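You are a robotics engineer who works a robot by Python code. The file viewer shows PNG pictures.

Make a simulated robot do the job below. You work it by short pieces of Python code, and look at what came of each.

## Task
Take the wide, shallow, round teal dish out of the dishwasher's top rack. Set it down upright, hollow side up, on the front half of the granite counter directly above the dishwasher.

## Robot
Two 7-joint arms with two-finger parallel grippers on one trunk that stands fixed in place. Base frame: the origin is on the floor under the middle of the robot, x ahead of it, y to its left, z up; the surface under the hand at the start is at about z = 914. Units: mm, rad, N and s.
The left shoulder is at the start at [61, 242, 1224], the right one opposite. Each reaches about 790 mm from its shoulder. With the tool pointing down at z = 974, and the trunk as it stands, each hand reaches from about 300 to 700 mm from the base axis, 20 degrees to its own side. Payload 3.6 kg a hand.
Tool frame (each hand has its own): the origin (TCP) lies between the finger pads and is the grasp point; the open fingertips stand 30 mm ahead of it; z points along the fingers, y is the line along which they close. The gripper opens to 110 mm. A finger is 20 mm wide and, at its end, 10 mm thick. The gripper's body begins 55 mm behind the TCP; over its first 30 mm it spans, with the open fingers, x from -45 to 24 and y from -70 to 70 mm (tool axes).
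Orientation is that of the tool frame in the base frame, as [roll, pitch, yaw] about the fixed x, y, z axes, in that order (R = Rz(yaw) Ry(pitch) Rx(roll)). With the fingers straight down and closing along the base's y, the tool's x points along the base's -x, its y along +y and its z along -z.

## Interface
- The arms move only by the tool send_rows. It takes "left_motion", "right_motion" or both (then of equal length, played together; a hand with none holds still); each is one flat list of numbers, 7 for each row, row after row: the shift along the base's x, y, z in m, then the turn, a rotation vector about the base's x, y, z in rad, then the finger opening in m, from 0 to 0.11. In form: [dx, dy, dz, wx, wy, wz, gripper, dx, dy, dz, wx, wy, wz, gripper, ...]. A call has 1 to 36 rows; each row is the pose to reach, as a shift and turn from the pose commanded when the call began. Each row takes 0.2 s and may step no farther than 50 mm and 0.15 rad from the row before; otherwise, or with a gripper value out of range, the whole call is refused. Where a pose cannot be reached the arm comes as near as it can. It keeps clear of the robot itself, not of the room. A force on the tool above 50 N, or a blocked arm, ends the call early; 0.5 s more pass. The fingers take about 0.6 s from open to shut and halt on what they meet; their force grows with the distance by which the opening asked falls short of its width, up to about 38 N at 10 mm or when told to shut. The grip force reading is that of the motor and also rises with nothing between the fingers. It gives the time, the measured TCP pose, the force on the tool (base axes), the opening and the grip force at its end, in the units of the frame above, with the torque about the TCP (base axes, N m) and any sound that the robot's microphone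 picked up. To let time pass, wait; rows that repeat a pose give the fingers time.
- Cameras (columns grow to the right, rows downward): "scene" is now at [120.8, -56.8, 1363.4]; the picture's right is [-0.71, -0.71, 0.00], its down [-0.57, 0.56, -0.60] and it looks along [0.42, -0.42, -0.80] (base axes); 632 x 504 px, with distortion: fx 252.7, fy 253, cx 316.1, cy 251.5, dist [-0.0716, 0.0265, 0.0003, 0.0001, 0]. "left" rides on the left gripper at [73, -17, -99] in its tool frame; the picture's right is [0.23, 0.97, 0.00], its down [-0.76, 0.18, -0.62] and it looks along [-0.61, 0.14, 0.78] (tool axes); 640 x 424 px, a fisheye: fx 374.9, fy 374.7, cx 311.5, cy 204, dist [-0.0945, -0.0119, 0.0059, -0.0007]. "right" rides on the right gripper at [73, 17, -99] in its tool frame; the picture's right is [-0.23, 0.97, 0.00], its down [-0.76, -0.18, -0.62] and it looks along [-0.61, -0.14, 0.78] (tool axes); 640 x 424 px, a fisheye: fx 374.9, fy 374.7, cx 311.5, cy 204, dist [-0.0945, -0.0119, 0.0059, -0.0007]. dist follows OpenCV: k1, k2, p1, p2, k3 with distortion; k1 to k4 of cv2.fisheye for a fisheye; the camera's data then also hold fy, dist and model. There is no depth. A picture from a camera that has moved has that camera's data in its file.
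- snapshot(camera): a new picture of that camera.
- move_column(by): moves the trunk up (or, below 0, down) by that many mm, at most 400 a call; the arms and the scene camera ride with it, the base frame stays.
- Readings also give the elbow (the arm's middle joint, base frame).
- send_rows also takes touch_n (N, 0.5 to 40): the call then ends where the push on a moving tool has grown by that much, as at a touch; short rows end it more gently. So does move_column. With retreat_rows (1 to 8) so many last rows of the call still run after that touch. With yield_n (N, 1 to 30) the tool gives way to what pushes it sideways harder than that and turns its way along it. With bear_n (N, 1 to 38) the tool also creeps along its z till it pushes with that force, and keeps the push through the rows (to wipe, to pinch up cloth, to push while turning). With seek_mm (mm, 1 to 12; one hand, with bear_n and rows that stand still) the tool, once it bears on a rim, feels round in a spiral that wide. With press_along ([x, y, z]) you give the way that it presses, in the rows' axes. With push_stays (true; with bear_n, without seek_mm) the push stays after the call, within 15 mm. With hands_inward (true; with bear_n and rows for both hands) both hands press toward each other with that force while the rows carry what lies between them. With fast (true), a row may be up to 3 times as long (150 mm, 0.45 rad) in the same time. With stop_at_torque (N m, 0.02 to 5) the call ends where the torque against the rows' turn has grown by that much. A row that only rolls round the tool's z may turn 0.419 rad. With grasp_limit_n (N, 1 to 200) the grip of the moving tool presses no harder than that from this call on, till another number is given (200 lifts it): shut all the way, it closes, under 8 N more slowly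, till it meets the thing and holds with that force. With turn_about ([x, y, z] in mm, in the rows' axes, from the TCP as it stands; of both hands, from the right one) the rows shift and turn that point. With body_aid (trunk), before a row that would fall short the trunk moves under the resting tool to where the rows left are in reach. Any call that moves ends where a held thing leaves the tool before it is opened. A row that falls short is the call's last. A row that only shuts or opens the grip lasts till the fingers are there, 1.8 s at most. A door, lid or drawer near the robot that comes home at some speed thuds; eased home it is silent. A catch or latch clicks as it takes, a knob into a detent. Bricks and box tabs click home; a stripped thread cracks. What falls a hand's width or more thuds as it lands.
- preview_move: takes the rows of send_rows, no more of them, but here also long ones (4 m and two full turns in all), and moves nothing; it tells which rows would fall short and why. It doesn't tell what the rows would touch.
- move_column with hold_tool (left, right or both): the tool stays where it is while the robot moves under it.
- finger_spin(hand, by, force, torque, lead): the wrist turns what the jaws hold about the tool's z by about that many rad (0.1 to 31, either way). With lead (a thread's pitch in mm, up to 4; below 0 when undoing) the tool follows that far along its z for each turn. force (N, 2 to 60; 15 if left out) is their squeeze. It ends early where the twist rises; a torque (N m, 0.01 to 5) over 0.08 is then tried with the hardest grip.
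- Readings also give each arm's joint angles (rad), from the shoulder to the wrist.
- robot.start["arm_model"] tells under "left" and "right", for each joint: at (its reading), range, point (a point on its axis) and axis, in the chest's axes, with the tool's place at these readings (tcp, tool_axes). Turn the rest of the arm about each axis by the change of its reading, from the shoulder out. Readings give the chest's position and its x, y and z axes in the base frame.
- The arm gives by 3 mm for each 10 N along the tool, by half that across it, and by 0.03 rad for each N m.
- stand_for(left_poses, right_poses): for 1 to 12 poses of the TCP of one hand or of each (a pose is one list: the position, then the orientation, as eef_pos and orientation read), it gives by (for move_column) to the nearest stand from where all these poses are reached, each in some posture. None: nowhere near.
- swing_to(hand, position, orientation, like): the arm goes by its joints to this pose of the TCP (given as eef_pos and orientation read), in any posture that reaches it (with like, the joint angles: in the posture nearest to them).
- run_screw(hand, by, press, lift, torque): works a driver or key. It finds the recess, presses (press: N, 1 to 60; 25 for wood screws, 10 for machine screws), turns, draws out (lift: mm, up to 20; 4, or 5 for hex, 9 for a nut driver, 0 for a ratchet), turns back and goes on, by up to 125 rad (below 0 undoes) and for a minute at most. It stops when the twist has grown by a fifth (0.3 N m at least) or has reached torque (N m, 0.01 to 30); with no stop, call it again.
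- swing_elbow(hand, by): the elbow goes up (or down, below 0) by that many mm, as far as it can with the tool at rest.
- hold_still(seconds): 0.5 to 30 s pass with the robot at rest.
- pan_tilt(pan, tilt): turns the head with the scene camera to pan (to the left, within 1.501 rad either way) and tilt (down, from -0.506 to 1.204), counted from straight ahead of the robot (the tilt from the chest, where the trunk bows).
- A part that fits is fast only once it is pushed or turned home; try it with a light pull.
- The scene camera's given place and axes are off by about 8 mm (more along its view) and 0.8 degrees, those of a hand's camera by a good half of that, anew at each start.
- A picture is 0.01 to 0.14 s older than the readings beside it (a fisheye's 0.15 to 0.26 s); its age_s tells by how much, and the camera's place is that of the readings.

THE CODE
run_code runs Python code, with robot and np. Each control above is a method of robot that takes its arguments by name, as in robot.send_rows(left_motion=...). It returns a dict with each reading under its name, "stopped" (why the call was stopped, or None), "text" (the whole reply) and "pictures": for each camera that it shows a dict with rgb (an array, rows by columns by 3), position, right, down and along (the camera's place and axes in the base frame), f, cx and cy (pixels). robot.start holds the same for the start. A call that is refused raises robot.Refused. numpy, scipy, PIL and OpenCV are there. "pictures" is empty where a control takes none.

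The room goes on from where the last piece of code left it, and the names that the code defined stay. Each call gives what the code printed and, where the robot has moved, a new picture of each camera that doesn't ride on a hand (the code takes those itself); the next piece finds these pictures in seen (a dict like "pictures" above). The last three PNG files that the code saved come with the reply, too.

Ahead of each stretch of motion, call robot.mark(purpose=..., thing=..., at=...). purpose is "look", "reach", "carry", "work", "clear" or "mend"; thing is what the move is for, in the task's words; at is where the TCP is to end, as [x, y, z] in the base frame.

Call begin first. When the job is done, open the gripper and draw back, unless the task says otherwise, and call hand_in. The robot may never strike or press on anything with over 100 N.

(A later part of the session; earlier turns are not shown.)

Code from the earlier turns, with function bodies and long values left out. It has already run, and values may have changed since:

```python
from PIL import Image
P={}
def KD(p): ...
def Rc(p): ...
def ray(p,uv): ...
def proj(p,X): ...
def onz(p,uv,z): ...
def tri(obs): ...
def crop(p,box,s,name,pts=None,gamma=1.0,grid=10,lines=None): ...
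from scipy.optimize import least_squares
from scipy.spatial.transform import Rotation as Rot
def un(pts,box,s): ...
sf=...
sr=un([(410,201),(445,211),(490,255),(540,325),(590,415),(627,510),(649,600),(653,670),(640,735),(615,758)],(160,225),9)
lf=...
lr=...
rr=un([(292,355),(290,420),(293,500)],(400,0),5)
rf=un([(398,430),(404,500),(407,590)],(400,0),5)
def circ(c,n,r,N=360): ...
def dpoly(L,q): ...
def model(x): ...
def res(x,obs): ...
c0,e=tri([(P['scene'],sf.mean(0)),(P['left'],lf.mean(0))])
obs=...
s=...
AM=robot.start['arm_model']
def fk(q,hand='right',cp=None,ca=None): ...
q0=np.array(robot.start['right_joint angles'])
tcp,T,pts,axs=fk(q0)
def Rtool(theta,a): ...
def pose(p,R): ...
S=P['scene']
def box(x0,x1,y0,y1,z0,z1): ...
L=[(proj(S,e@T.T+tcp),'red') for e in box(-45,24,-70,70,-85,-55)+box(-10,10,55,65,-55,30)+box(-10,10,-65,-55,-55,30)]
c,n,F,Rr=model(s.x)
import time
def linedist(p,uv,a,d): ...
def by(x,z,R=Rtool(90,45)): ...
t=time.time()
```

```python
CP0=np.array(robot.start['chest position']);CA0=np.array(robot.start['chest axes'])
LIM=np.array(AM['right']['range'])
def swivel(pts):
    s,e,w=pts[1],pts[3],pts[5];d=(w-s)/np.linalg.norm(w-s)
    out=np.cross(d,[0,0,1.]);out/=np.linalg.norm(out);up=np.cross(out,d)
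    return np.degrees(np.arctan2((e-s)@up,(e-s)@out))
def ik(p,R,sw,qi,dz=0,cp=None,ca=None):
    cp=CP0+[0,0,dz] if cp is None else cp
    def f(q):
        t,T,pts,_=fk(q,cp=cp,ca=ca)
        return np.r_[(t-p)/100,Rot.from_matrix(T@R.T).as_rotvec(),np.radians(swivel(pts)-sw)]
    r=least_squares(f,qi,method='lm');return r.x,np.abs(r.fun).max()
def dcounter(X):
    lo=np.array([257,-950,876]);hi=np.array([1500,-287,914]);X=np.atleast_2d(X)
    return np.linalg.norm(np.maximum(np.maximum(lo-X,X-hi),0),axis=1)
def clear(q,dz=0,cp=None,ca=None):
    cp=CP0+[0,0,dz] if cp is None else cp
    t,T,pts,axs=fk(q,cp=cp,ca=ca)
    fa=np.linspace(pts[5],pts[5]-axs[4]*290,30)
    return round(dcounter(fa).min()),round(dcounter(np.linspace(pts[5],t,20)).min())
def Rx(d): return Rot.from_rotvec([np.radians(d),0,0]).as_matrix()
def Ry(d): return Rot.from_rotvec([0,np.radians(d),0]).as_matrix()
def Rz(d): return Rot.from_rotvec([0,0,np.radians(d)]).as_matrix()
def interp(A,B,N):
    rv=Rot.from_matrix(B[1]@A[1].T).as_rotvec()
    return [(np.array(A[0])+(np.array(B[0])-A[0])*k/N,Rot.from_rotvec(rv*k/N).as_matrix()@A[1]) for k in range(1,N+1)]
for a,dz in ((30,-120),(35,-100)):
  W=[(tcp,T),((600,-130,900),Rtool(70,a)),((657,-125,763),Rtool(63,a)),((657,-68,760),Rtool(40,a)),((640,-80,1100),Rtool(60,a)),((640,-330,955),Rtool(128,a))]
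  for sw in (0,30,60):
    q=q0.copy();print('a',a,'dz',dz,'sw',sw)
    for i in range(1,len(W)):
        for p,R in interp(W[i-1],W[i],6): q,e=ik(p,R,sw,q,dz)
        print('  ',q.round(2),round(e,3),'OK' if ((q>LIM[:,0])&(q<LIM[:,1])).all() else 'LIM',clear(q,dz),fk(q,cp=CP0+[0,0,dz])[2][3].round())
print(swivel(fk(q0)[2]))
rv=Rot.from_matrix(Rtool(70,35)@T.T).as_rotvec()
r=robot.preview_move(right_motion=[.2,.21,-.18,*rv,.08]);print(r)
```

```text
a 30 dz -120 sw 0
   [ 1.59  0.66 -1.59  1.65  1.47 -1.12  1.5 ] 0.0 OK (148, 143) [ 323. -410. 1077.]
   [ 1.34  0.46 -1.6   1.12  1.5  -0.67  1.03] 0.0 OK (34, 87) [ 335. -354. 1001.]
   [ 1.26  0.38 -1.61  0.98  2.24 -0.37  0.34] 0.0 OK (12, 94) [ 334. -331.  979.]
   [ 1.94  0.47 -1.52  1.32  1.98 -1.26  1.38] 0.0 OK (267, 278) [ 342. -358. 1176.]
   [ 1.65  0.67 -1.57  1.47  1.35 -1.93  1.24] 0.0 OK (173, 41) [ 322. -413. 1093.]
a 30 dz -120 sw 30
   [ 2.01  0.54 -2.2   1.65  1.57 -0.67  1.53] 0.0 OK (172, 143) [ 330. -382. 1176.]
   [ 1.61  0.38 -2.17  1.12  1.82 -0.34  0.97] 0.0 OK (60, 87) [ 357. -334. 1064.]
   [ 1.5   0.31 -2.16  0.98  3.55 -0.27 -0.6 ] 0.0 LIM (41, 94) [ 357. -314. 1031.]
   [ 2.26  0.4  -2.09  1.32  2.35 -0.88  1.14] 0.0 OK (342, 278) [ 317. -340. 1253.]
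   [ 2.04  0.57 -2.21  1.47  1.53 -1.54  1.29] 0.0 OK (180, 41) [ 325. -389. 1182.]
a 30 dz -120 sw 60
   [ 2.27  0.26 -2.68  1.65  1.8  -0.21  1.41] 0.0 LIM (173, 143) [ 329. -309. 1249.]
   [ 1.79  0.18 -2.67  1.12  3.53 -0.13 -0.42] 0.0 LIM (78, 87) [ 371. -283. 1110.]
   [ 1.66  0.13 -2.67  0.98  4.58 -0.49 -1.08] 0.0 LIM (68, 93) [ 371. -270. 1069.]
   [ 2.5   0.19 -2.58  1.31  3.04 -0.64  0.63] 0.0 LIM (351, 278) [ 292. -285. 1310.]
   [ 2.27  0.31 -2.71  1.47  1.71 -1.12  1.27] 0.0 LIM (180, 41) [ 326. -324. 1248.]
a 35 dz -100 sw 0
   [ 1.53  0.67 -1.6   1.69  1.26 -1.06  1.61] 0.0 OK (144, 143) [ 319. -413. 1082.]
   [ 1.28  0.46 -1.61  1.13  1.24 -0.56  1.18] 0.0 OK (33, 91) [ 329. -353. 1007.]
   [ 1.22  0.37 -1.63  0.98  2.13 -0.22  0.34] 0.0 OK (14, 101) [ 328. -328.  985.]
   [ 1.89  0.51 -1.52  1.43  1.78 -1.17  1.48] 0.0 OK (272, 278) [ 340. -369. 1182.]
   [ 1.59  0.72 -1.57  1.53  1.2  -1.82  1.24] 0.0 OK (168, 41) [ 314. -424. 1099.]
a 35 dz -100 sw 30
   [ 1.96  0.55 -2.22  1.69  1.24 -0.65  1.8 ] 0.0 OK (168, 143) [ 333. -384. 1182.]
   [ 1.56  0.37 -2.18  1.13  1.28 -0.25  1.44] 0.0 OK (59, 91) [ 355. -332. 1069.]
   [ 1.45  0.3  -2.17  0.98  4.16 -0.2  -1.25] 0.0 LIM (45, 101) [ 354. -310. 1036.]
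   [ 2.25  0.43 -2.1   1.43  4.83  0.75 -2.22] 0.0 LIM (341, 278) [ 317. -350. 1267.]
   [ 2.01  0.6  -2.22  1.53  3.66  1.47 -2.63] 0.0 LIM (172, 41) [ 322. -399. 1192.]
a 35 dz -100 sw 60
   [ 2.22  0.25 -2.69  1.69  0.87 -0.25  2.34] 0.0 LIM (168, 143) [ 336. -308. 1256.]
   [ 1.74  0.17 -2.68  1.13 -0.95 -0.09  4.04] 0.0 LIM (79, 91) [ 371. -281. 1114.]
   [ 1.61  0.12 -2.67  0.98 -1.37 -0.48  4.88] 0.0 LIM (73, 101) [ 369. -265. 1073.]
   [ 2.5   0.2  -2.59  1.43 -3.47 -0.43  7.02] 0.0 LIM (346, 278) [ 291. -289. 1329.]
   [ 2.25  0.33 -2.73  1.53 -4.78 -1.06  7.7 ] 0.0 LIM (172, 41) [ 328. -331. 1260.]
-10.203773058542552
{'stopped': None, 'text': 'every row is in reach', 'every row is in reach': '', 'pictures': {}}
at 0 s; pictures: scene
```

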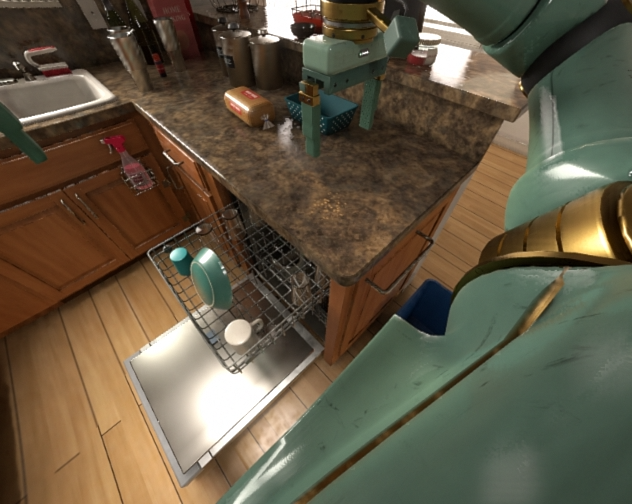

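```python
print('rail base',onz(P['right'],(440,46),548),'rail top',[onz(P['right'],(454.5,58),z) for z in (610,625,640)])
print('front wire R',onz(P['right'],[(507,10),(510.5,70),(511,130)],633))
print('front wire L',onz(P['left'],[(289,3),(277,60),(266,115),(256,170)],633))
print('front wire S',onz(S,[(160,271),(190,314),(225,365)],633))
print('side wires S',onz(S,[(245,366),(320,288),(160,244),(235,202)],633))
print('door',onz(S,[(184,487),(323,349),(124,361)],141))
for a,dz in ((15,-170),(20,-150),(25,-100),(25,-130),(30,-80),(30,-110),(35,-50),(35,-80),(40,-40)):
  W=[(tcp,T),((600,-150,900),Rtool(72,a)),((657,-123,759),Rtool(72,a)),((657,-27,759),Rtool(50,a)),((640,-140,1100),Rtool(90,a)),((640,-330,955),Rtool(128,a))]
  for sw in (-20,0,25):
    q=q0.copy();print('a',a,'dz',dz,'sw',sw,end=' ')
    for i in range(1,4):
        for p,R in interp(W[i-1],W[i],5): q,e=ik(p,R,sw,q,dz)
        if i>1: print('  ',q.round(2),round(e,3),clear(q,dz),end='')
    print()
```

```text
rail base [ 520.285 -105.694  548.   ] rail top [array([529.998, -96.251, 610.   ]), array([ 524.827, -101.425,  625.   ]), array([ 519.656, -106.6  ,  640.   ])]
front wire R [[423.689  28.138 633.   ]
 [557.06   25.204 633.   ]
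 [701.543  27.351 633.   ]]
front wire L [[494.117   7.57  633.   ]
 [619.366  10.287 633.   ]
 [747.327  11.392 633.   ]
 [892.186  12.097 633.   ]]
front wire S [[832.535   4.333 633.   ]
 [612.399   5.194 633.   ]
 [408.869   9.323 633.   ]]
side wires S [[ 368.299  -29.005  633.   ]
 [ 393.698 -346.552  633.   ]
 [ 950.031  -48.315  633.   ]
 [ 939.886 -382.67   633.   ]]
door [[ 347.511  400.304  141.   ]
 [ 338.364 -319.678  141.   ]
 [ 951.165  393.     141.   ]]
a 15 dz -170 sw -20    [   1.33    0.31   -1.23    0.92  481.57 -482.45  480.85] 0.0 (26, 109)   [   1.3     0.19   -1.27    0.79  482.05 -482.76  480.83] 0.0 (15, 142)
a 15 dz -170 sw 0    [ 1.48  0.33 -1.6   0.92  1.91 -1.16  0.91] 0.0 (53, 109)   [ 1.43  0.21 -1.62  0.78  2.26 -0.88  0.62] 0.0 (45, 142)
a 15 dz -170 sw 25    [ 1.67  0.28 -2.05  0.92  2.26 -0.93  0.78] 0.0 (80, 109)   [ 1.59  0.17 -2.05  0.78  2.76 -0.73  0.4 ] 0.0 (78, 142)
a 20 dz -150 sw -20    [ 1.27  0.34 -1.23  1.    1.53 -1.23  0.99] 0.0 (26, 110)   [ 1.25  0.22 -1.28  0.86  1.8  -0.89  0.76] 0.0 (17, 145)
a 20 dz -150 sw 0    [ 1.44  0.36 -1.6   1.    1.74 -1.03  0.97] 0.0 (52, 110)   [ 1.39  0.24 -1.63  0.86  2.1  -0.72  0.67] 0.0 (46, 145)
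a 20 dz -150 sw 25    [ 1.64  0.31 -2.06  1.    2.07 -0.77  0.87] 0.0 (79, 110)   [ 1.56  0.19 -2.07  0.86  2.63 -0.54  0.4 ] 0.0 (80, 145)
a 25 dz -100 sw -20    [ 1.17  0.33 -1.25  0.97  1.36 -1.03  0.96] 0.0 (38, 111)   [ 1.16  0.19 -1.3   0.8   1.71 -0.7   0.67] 0.0 (39, 149)
a 25 dz -100 sw 0    [ 1.34  0.35 -1.62  0.97  1.55 -0.84  0.99] 0.0 (60, 111)   [ 1.29  0.2  -1.65  0.8   2.02 -0.53  0.58] 0.0 (63, 149)
a 25 dz -100 sw 25    [ 1.54  0.3  -2.07  0.97  1.84 -0.59  0.94] 0.0 (83, 111)   [ 1.45  0.15 -2.09  0.8   2.64 -0.37  0.26] 0.0 (91, 149)
a 25 dz -130 sw -20    [ 1.21  0.36 -1.24  1.06  1.38 -1.11  1.03] 0.0 (26, 111)   [ 1.19  0.24 -1.29  0.91  1.64 -0.75  0.81] 0.0 (19, 149)
a 25 dz -130 sw 0    [ 1.39  0.39 -1.61  1.06  1.56 -0.9   1.05] 0.0 (51, 111)   [ 1.34  0.25 -1.64  0.91  1.91 -0.56  0.75] 0.0 (48, 149)
a 25 dz -130 sw 25    [ 1.6   0.33 -2.07  1.06  1.83 -0.64  1.  ] 0.0 (78, 111)   [ 1.53  0.2  -2.08  0.91  2.48 -0.36  0.44] 0.0 (82, 149)
a 30 dz -80 sw -20    [ 1.12  0.33 -1.26  1.    1.19 -0.9   1.01] 0.0 (39, 113)   [ 1.11  0.19 -1.32  0.81  1.56 -0.55  0.71] 0.0 (44, 154)
a 30 dz -80 sw 0    [ 1.29  0.35 -1.63  1.    1.34 -0.72  1.09] 0.0 (59, 113)   [ 1.25  0.2  -1.67  0.81  1.84 -0.38  0.67] 0.0 (66, 154)
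a 30 dz -80 sw 25    [ 1.49  0.3  -2.08  1.    1.55 -0.48  1.14] 0.0 (81, 113)   [ 1.41  0.15 -2.1   0.81  2.55 -0.21  0.25] 0.0 (94, 154)
a 30 dz -110 sw -20    [ 1.15  0.37 -1.25  1.09  1.21 -0.99  1.08] 0.0 (26, 113)   [ 1.14  0.24 -1.31  0.94  1.46 -0.62  0.88] 0.0 (23, 154)
a 30 dz -110 sw 0    [ 1.34  0.4  -1.62  1.09  1.35 -0.79  1.16] 0.0 (50, 113)   [ 1.3   0.25 -1.66  0.94  1.68 -0.43  0.88] 0.0 (51, 154)
a 30 dz -110 sw 25    [ 1.56  0.34 -2.08  1.09  1.54 -0.53  1.21] 0.0 (77, 113)   [ 1.48  0.2  -2.09  0.94  2.23 -0.2   0.6 ] 0.0 (85, 154)
a 35 dz -50 sw -20    [ 1.06  0.31 -1.28  0.95  1.   -0.74  1.05] 0.0 (44, 116)   [ 1.06  0.14 -1.34  0.73  1.46 -0.38  0.69] 0.0 (59, 160)
a 35 dz -50 sw 0    [ 1.22  0.33 -1.64  0.95  1.11 -0.59  1.21] 0.0 (62, 116)   [ 1.18  0.15 -1.69  0.73  1.72 -0.23  0.68] 0.0 (77, 160)
a 35 dz -50 sw 25    [ 1.41  0.27 -2.09  0.95  1.2  -0.38  1.41] 0.0 (82, 116)   [ 1.33  0.1  -2.12  0.73  2.89 -0.08 -0.17] 0.0 (102, 160)
a 35 dz -80 sw -20    [ 1.09  0.36 -1.27  1.07  1.02 -0.84  1.13] 0.0 (30, 116)   [ 1.09  0.21 -1.33  0.89  1.28 -0.46  0.94] 0.0 (35, 160)
a 35 dz -80 sw 0    [ 1.27  0.38 -1.64  1.07  1.11 -0.67  1.27] 0.0 (52, 116)   [ 1.24  0.22 -1.68  0.89  1.4  -0.29  1.05] 0.0 (60, 160)
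a 35 dz -80 sw 25    [ 1.48  0.32 -2.09  1.07  1.19 -0.44  1.48] 0.0 (77, 116)   [ 1.41  0.16 -2.11  0.89  1.57 -0.06  1.16] 0.0 (91, 160)
a 40 dz -40 sw -20    [ 1.02  0.31 -1.29  0.97  0.8  -0.65  1.18] 0.0 (41, 119)   [ 1.03  0.13 -1.36  0.74  1.15 -0.26  0.93] 0.0 (61, 167)
a 40 dz -40 sw 0    [ 1.18  0.33 -1.65  0.97  0.83 -0.53  1.42] 0.0 (59, 119)   [ 1.15  0.14 -1.71  0.74  1.06 -0.13  1.28] 0.0 (79, 167)
a 40 dz -40 sw 25    [ 1.37  0.27 -2.1   0.96  0.78 -0.37  1.81] 0.0 (80, 119)   [ 1.29  0.09 -2.13  0.74 -0.78 -0.08  3.5 ] 0.0 (103, 166)
at 0 s; pictures: none, as the robot has not moved
```

```python
def meas(r): return np.array(r['right_eef_pos'],float),Rot.from_euler('xyz',r['right_orientation']).as_matrix()
CMD=list(meas(robot.start))
def rows(path,base=None):
    p0,R0=CMD if base is None else base;out=[]
    for p,R,g in path: out+=[*((np.array(p)-p0)/1000),*Rot.from_matrix(R@R0.T).as_rotvec(),g/1000]
    return [float(v) for v in out]
def ease(N):
    t=np.arange(1,N+1)/N;return (1-np.cos(np.pi*t))/2
def line(p,R,g0,g1,N):
    p0,R0=CMD;rv=Rot.from_matrix(R@R0.T).as_rotvec()
    return [(p0+(np.array(p)-p0)*s,Rot.from_rotvec(rv*s).as_matrix()@R0,g0+(g1-g0)*s) for s in ease(N)]
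def report(r):
    global LAST;LAST=r
    print('\n'.join(l for l in r['text'].split('\n') if not l.startswith('left_') or l.startswith('left_eef')))
    q=np.array(r['right_joint angles']);cp=np.array(r['chest position']);ca=r['chest axes']
    print('swivel',round(swivel(fk(q,cp=cp,ca=ca)[2])),'axis clearance',clear(q,cp=cp,ca=ca))
def go(path,**k):
    r=robot.send_rows(right_motion=rows(path),**k)
    CMD[:]=meas(r) if r['stopped'] else (np.array(path[-1][0],float),path[-1][1])
    report(r);return r
def snap(c,name=None,s=2):
    p=robot.snapshot(camera=c)['pictures'][c]
    if name:
        im=Image.fromarray((255*(p['rgb']/255.)**.8).astype(np.uint8));im.resize((im.width*s,im.height*s),Image.LANCZOS).save(name)
    return p
A=27
path=line((585,-150,990),Rtool(72,A),110,80,14)
print(robot.preview_move(right_motion=rows(path))['text'])
robot.mark(purpose='reach',thing='teal dish',at=[657,-123,759])
r=go(path)
P1={c:snap(c,c+'1.png') for c in ('right','left','scene')}
```

```text
every row is in reach
t: 3.6
left_eef_pos: [472.6, 47.9, 1257.6]
right_eef_pos: [586.5, -148.4, 989.7]
right_orientation: [2.795, 0.447, 2.988]
right_wrist_force: [0.3, 0.8, 0.1]
right_ft_torque: [0.0, 0.04, -0.03]
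right_width: 80.0
right_gripper_force: 0.1
right_joint angles: [1.321, 0.682, -1.288, 1.679, 1.436, -1.335, 1.44]
right_elbow: [308.9, -416.1, 1135.4]
right joints allow a turn about the tool's z of: [1.571, -4.363]
trunk travel left (down, up): [-339.0, 424.0]
chest position: [41.2, -0.0, 1224.5]
chest axes: [[0.9933, 0.0, -0.1154], [0.0, 1.0, 0.0001], [0.1154, -0.0001, 0.9933]]
head pan, tilt: [-0.782, 0.929]
swivel -13 axis clearance (215, 159)
at 4 s; pictures: scene, right1.png, left1.png, scene1.png
```

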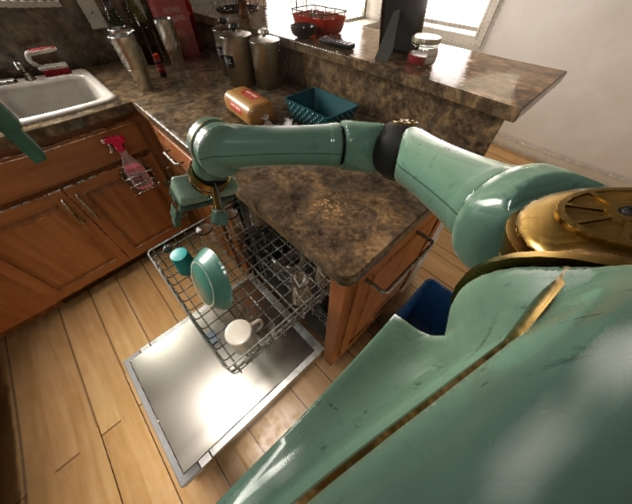

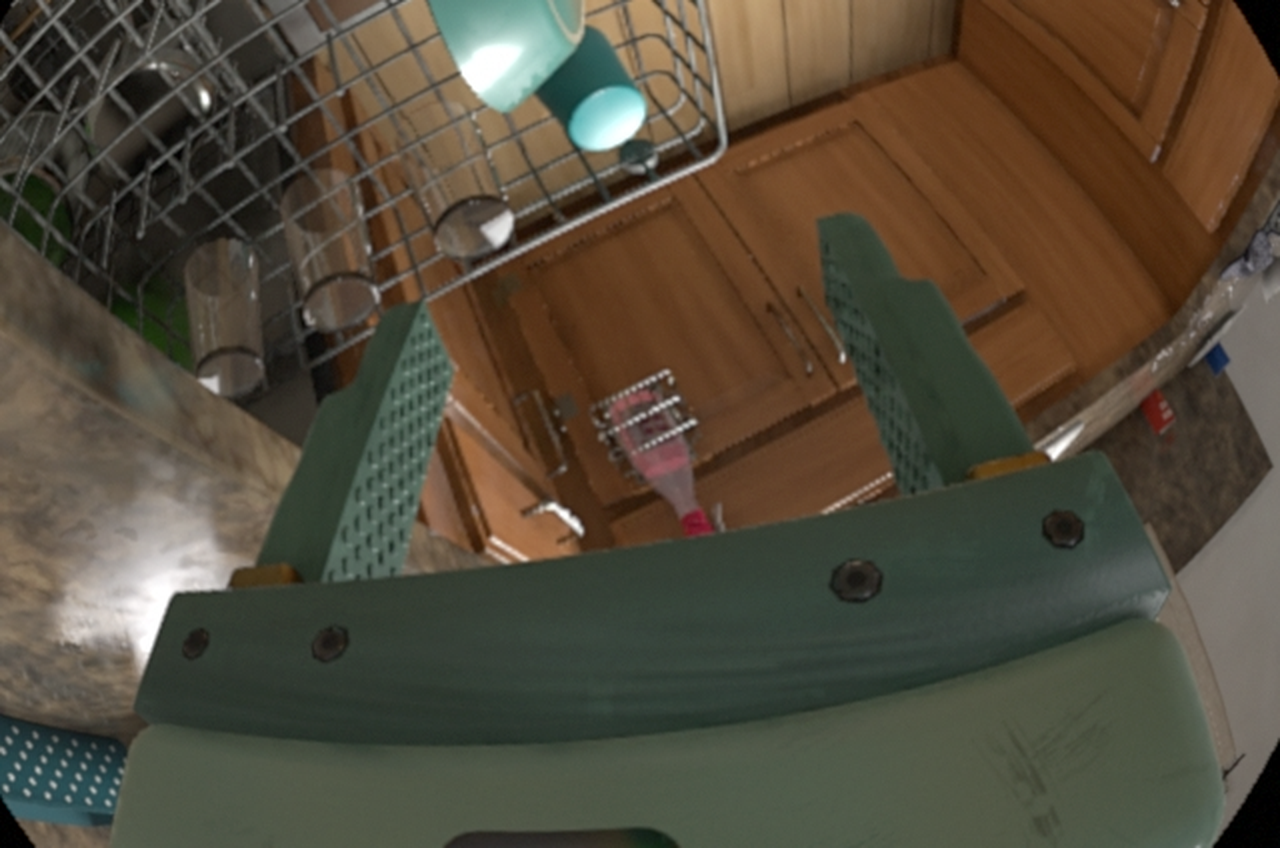

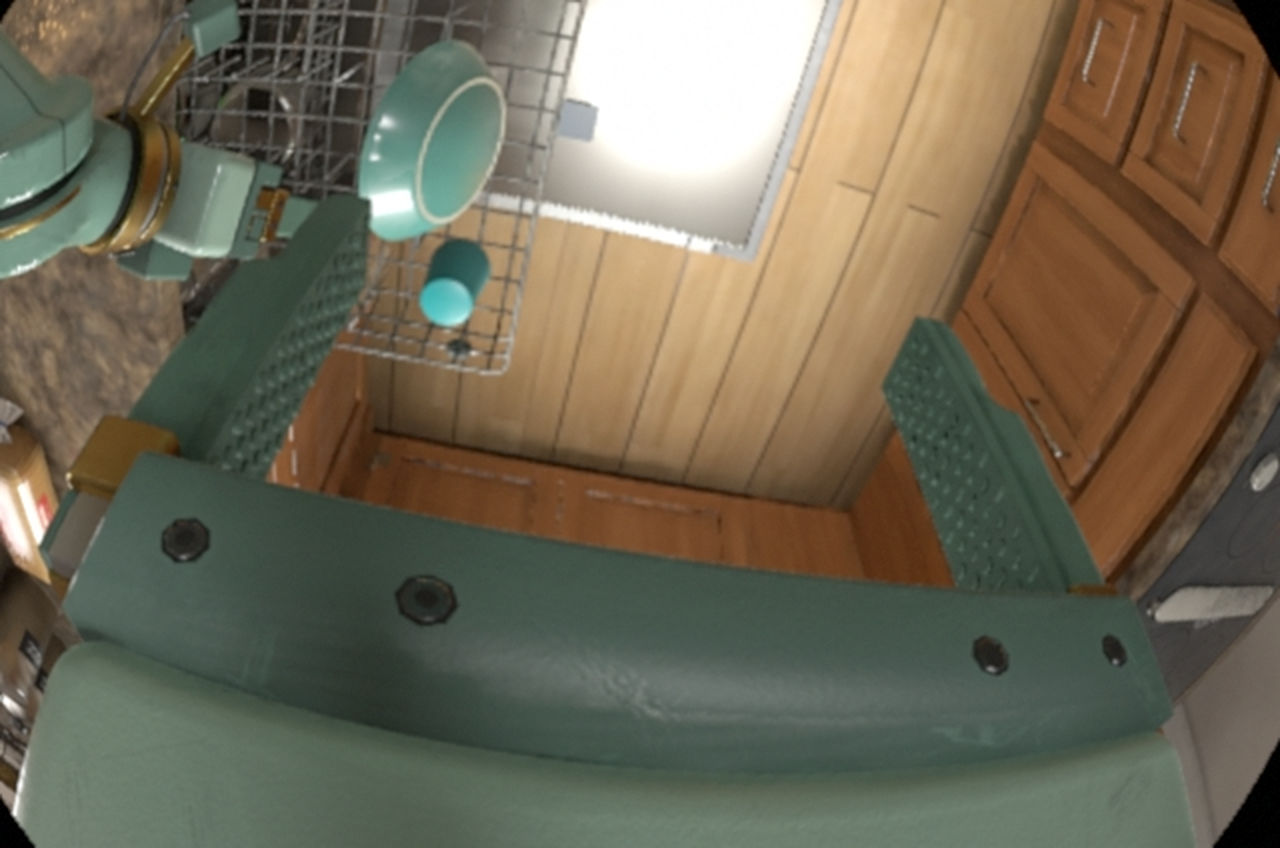

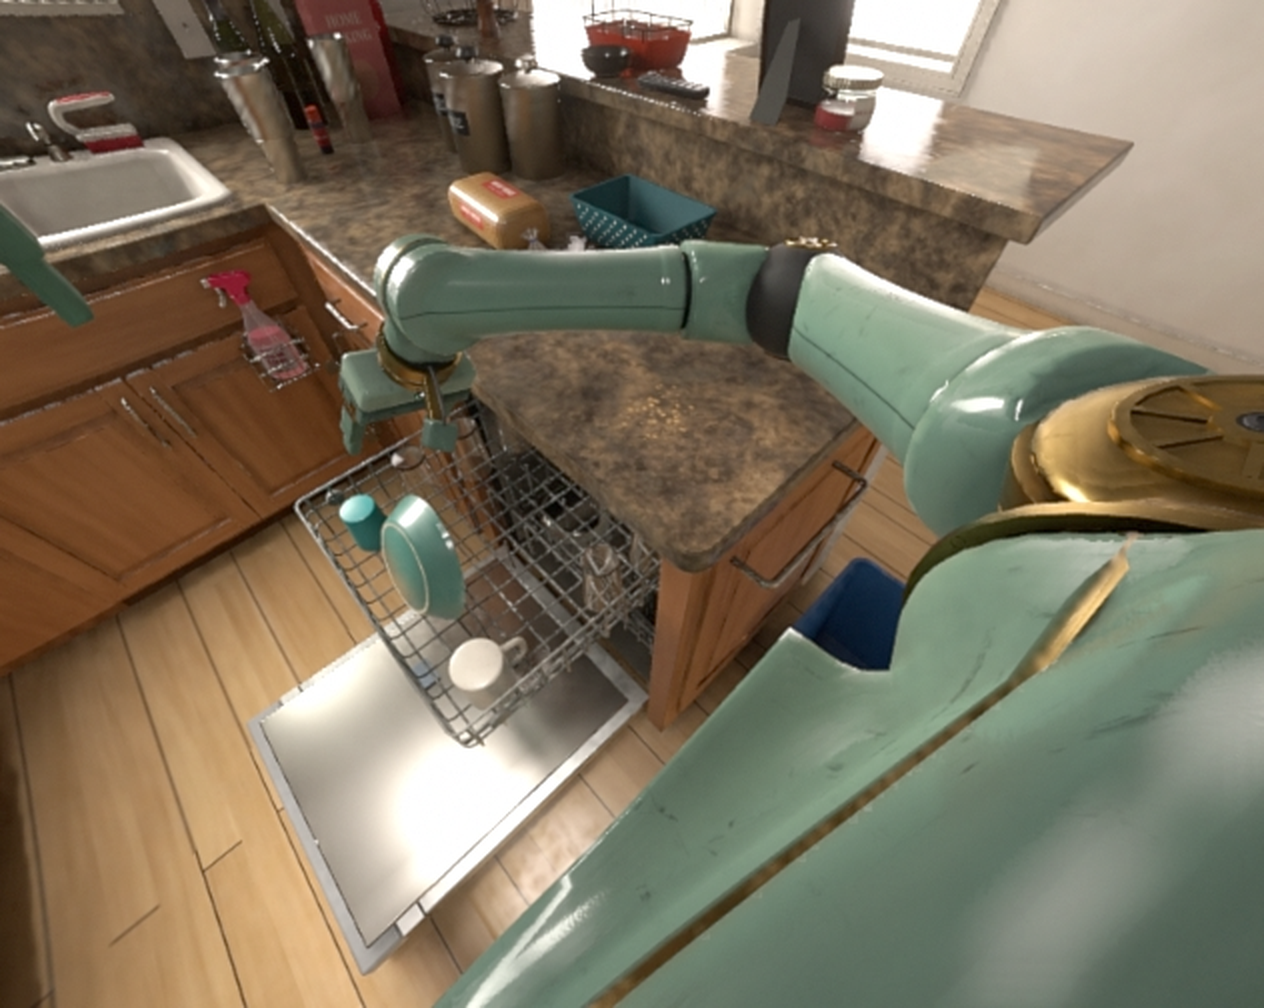

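```python
r=robot.swing_elbow(hand='right',by=120);report(r)
r=robot.move_column(by=-90);report(r)
CMD[:]=meas(r)
P2={c:snap(c,c+'2.png') for c in ('right','left','scene')}
```

```text
t: 5.2
left_eef_pos: [472.7, 47.6, 1257.4]
right_eef_pos: [585.4, -149.1, 992.2]
right_orientation: [2.795, 0.45, 2.986]
right_wrist_force: [-0.8, 0.3, 0.2]
right_ft_torque: [0.01, 0.01, 0.01]
right_width: 80.0
right_gripper_force: 0.1
right_joint angles: [1.859, 0.644, -2.042, 1.682, 1.531, -0.826, 1.492]
right_elbow: [323.3, -408.2, 1258.3]
trunk travel left (down, up): [-339.0, 424.0]
chest position: [41.2, -0.2, 1224.6]
chest axes: [[0.9933, 0.0, -0.1154], [0.0001, 1.0, 0.0003], [0.1154, -0.0003, 0.9933]]
head pan, tilt: [-0.782, 0.929]
swivel 21 axis clearance (253, 159)
t: 6.8
left_eef_pos: [472.3, 47.6, 1168.7]
right_eef_pos: [584.4, -148.6, 901.3]
right_orientation: [2.797, 0.446, 2.987]
right_wrist_force: [0.1, 0.0, 0.2]
right_ft_torque: [0.03, -0.01, 0.02]
right_width: 80.0
right_gripper_force: 0.0
right_joint angles: [1.564, 0.766, -1.515, 1.82, 1.44, -1.23, 1.559]
right_elbow: [331.1, -437.5, 1081.5]
trunk travel left (down, up): [-249.0, 514.0]
chest position: [69.7, 0.4, 1135.7]
chest axes: [[0.9803, 0.0, -0.1977], [0.0, 1.0, 0.0], [0.1977, 0.0, 0.9803]]
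head pan, tilt: [-0.782, 0.929]
swivel -3 axis clearance (156, 128)
at 7 s; pictures: scene, right2.png, left2.png, scene2.png
```

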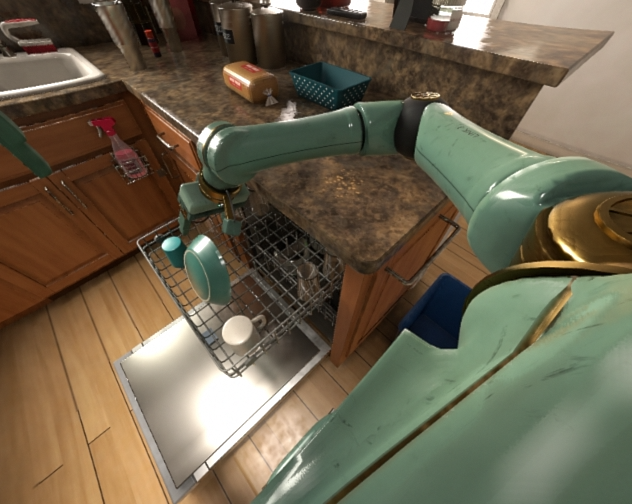

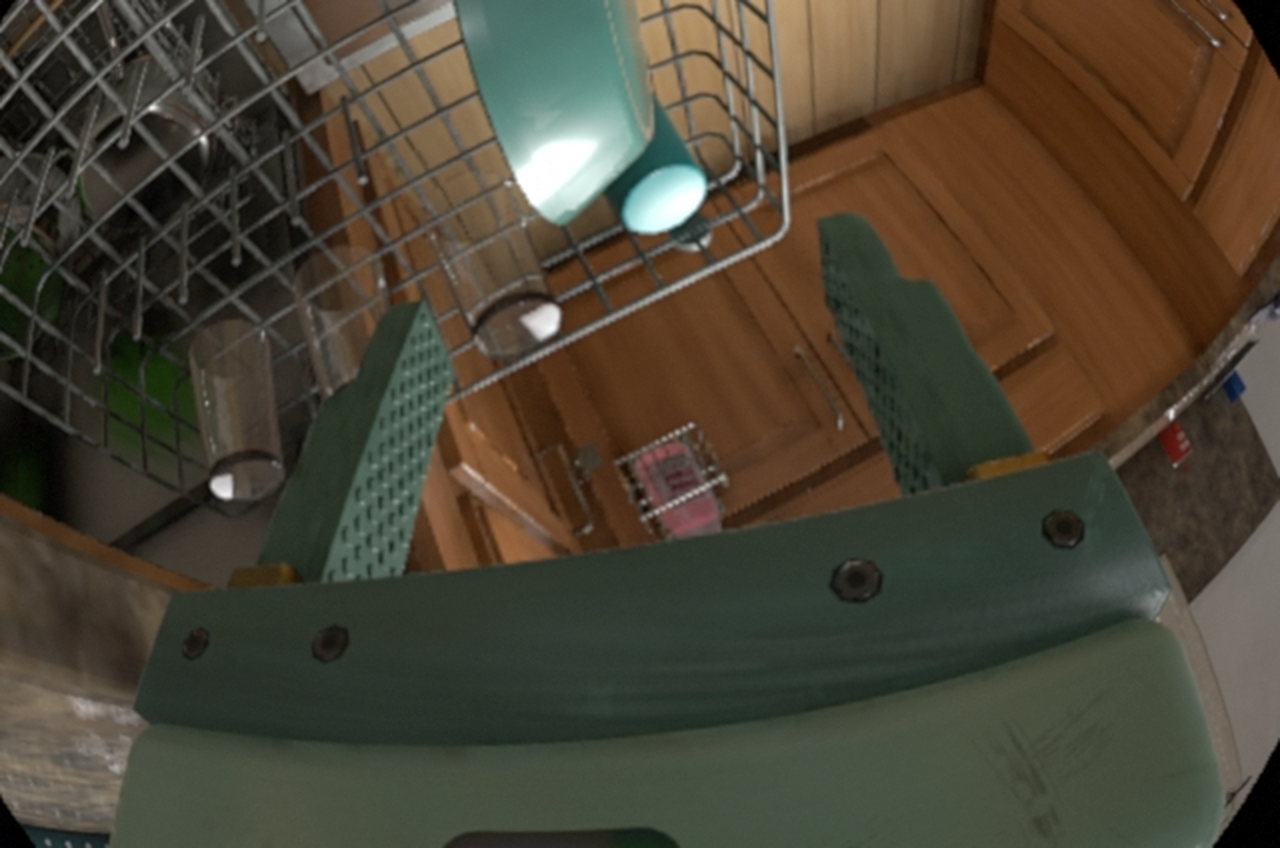

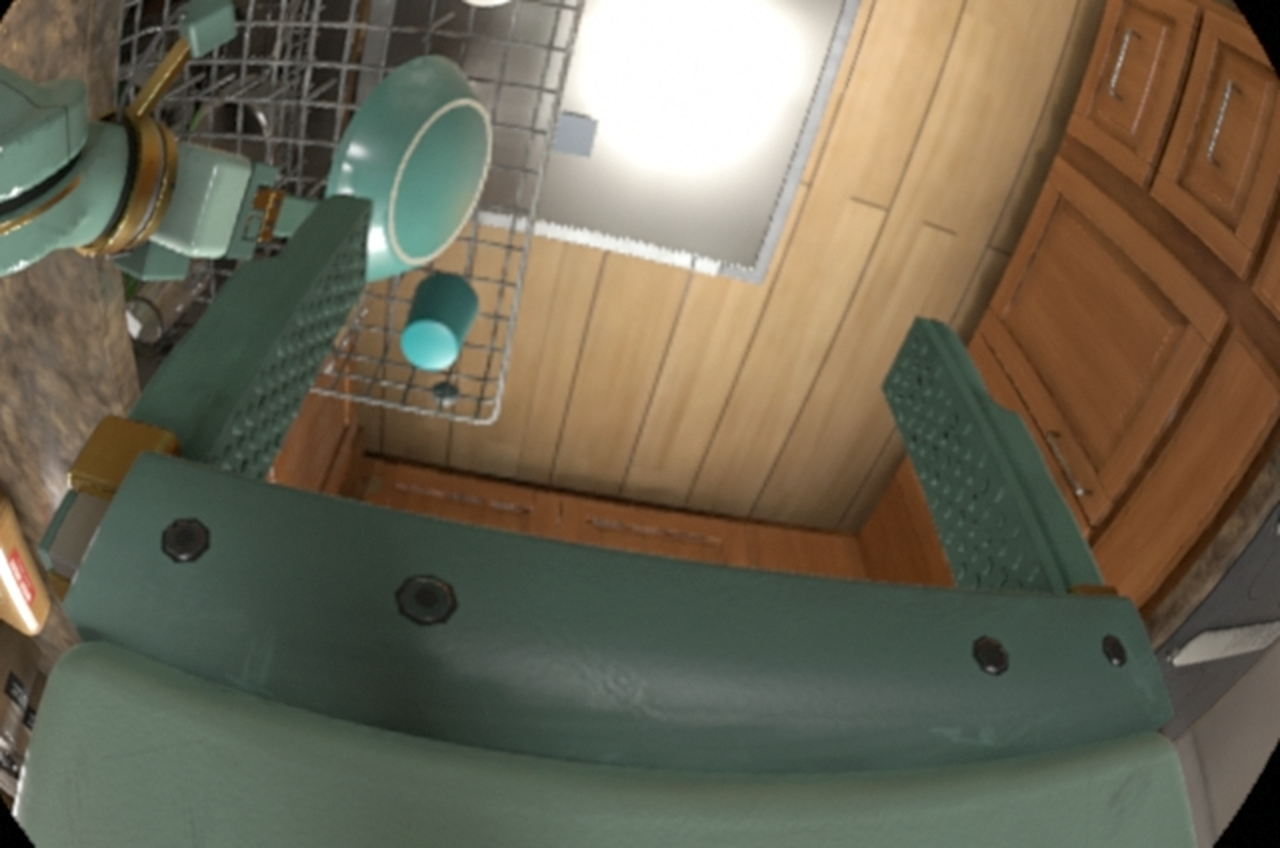

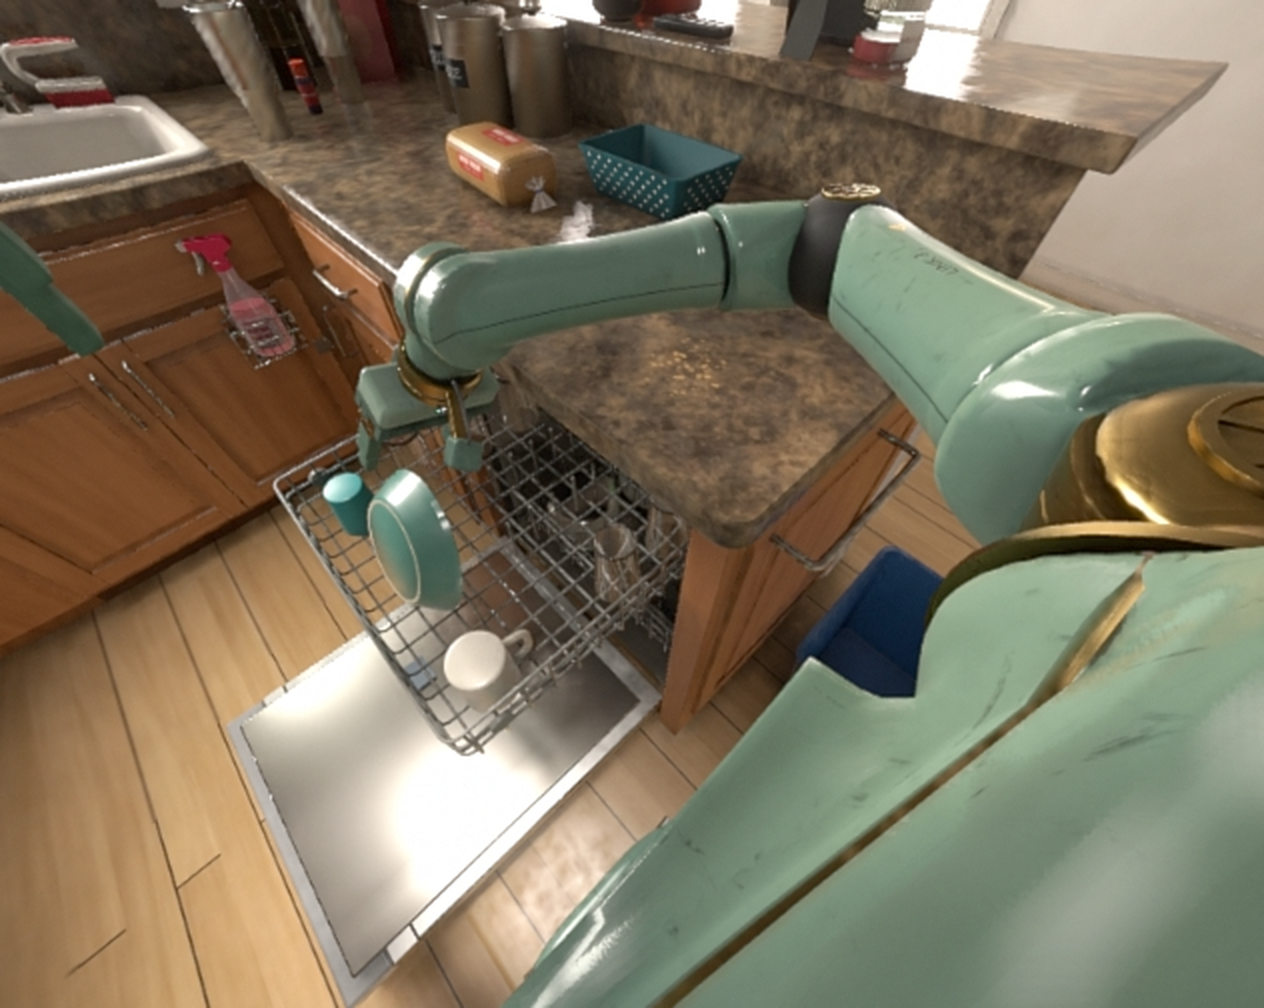

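```python
c,n,F,Rr=model(s.x)
crop(P2['right'],(190,0,450,200),5,'a.png',lines=[(proj(P2['right'],F),'red'),(proj(P2['right'],Rr),'red')],gamma=.7)
crop(P2['left'],(130,10,300,220),5,'b.png',lines=[(proj(P2['left'],F),'red'),(proj(P2['left'],Rr),'red')],gamma=.7)
crop(P2['scene'],(130,200,280,385),6,'c.png',lines=[(proj(P2['scene'],F),'red'),(proj(P2['scene'],Rr),'red')],gamma=.7)
cp=np.array(LAST['chest position']);ca=LAST['chest axes'];qn=np.array(LAST['right_joint angles'])
for a in (10,15,20,27):
  W=[tuple(CMD),((657,-123,759),Rtool(72,a)),((657,-120,755),Rtool(82,a)),((657,-27,759),Rtool(50,a)),((657,-15,759),Rtool(55,a))]
  for sw in (-13,-3,10,25):
    q=qn.copy();print('a',a,'sw',sw,end=' ')
    for i in range(1,5):
        for p,R in interp(W[i-1],W[i],4): q,e=ik(p,R,sw,q,cp=cp,ca=ca)
        print('  ',q[3:6].round(2),round(e,3),clear(q,cp=cp,ca=ca)[0],end='')
    print()
t,T2,pts,axs=fk(qn,cp=cp,ca=ca)
for uv in [(240,128),(255,171),(280,122),(285,163),(320,115),(322,158),(355,105),(360,155),(395,101),(392,154)]:
    print('forearm r, s',linedist(P2['scene'],uv,pts[5],-axs[4]))
```

```text
a 10 sw -13    [ 0.83  1.76 -1.22] 0.0 64   [ 0.79  1.62 -1.33] 0.0 78   [ 0.61  2.18 -0.99] 0.0 68   [ 0.6   2.06 -1.  ] 0.0 83
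a 10 sw -3    [ 0.83  1.88 -1.13] 0.0 72   [ 0.79  1.74 -1.25] 0.0 89   [ 0.61  2.35 -0.93] 0.0 76   [ 0.6   2.22 -0.94] 0.0 92
a 10 sw 10    [ 0.83  2.06 -1.02] 0.0 82   [ 0.79  1.91 -1.14] 0.0 102   [ 0.61  2.59 -0.86] 0.0 87   [ 0.6   2.45 -0.87] 0.0 105
a 10 sw 25    [ 0.83  2.3  -0.9 ] 0.0 92   [ 0.79  2.13 -1.01] 0.0 115   [ 0.61  2.9  -0.81] 0.0 99   [ 0.6   2.75 -0.81] 0.0 118
a 15 sw -13    [ 0.96  1.62 -1.13] 0.0 56   [ 0.93  1.49 -1.26] 0.0 68   [ 0.78  2.01 -0.84] 0.0 54   [ 0.77  1.88 -0.87] 0.0 68
a 15 sw -3    [ 0.96  1.73 -1.03] 0.0 66   [ 0.93  1.6  -1.17] 0.0 81   [ 0.78  2.17 -0.76] 0.0 65   [ 0.77  2.03 -0.79] 0.0 80
a 15 sw 10    [ 0.96  1.89 -0.9 ] 0.0 77   [ 0.93  1.75 -1.04] 0.0 96   [ 0.78  2.42 -0.67] 0.0 78   [ 0.77  2.26 -0.69] 0.0 96
a 15 sw 25    [ 0.96  2.11 -0.76] 0.0 88   [ 0.93  1.94 -0.9 ] 0.0 111   [ 0.78  2.77 -0.59] 0.0 93   [ 0.77  2.57 -0.6 ] 0.0 113
a 20 sw -13    [ 1.07  1.48 -1.05] 0.0 49   [ 1.04  1.36 -1.19] 0.0 60   [ 0.91  1.82 -0.71] 0.0 45   [ 0.9   1.68 -0.76] 0.0 57
a 20 sw -3    [ 1.07  1.57 -0.95] 0.0 59   [ 1.04  1.45 -1.1 ] 0.0 73   [ 0.91  1.97 -0.62] 0.0 57   [ 0.9   1.81 -0.67] 0.0 72
a 20 sw 10    [ 1.07  1.7  -0.81] 0.0 72   [ 1.04  1.58 -0.97] 0.0 90   [ 0.91  2.22 -0.5 ] 0.0 73   [ 0.9   2.02 -0.55] 0.0 89
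a 20 sw 25    [ 1.07  1.88 -0.64] 0.0 85   [ 1.04  1.73 -0.81] 0.0 107   [ 0.91  2.62 -0.4 ] 0.0 90   [ 0.9   2.34 -0.43] 0.0 109
a 27 sw -13    [ 1.18  1.25 -0.95] 0.0 39   [ 1.16  1.16 -1.12] 0.0 49   [ 1.04  1.5  -0.56] 0.0 35   [ 1.03  1.37 -0.64] 0.0 46
a 27 sw -3    [ 1.18  1.32 -0.85] 0.0 51   [ 1.16  1.23 -1.02] 0.0 63   [ 1.04  1.59 -0.46] 0.0 49   [ 1.03  1.45 -0.54] 0.0 62
a 27 sw 10    [ 1.18  1.39 -0.71] 0.0 65   [ 1.16  1.32 -0.89] 0.0 81   [ 1.04  1.76 -0.32] 0.0 67   [ 1.03  1.56 -0.41] 0.0 83
a 27 sw 25    [ 1.18  1.49 -0.54] 0.0 79   [ 1.16  1.42 -0.73] 0.0 100   [ 1.04  2.13 -0.18] 0.0 86   [ 1.03  1.74 -0.26] 0.0 105
forearm r, s (np.float64(26.1), np.float64(30.1))
forearm r, s (np.float64(37.2), np.float64(35.8))
forearm r, s (np.float64(24.1), np.float64(89.1))
forearm r, s (np.float64(34.6), np.float64(83.8))
forearm r, s (np.float64(23.9), np.float64(150.8))
forearm r, s (np.float64(38.2), np.float64(143.2))
forearm r, s (np.float64(29.6), np.float64(207.5))
forearm r, s (np.float64(44.9), np.float64(206.4))
forearm r, s (np.float64(26.3), np.float64(274.7))
forearm r, s (np.float64(52.9), np.float64(262.1))
at 7 s; pictures: a.png, b.png, c.png
```

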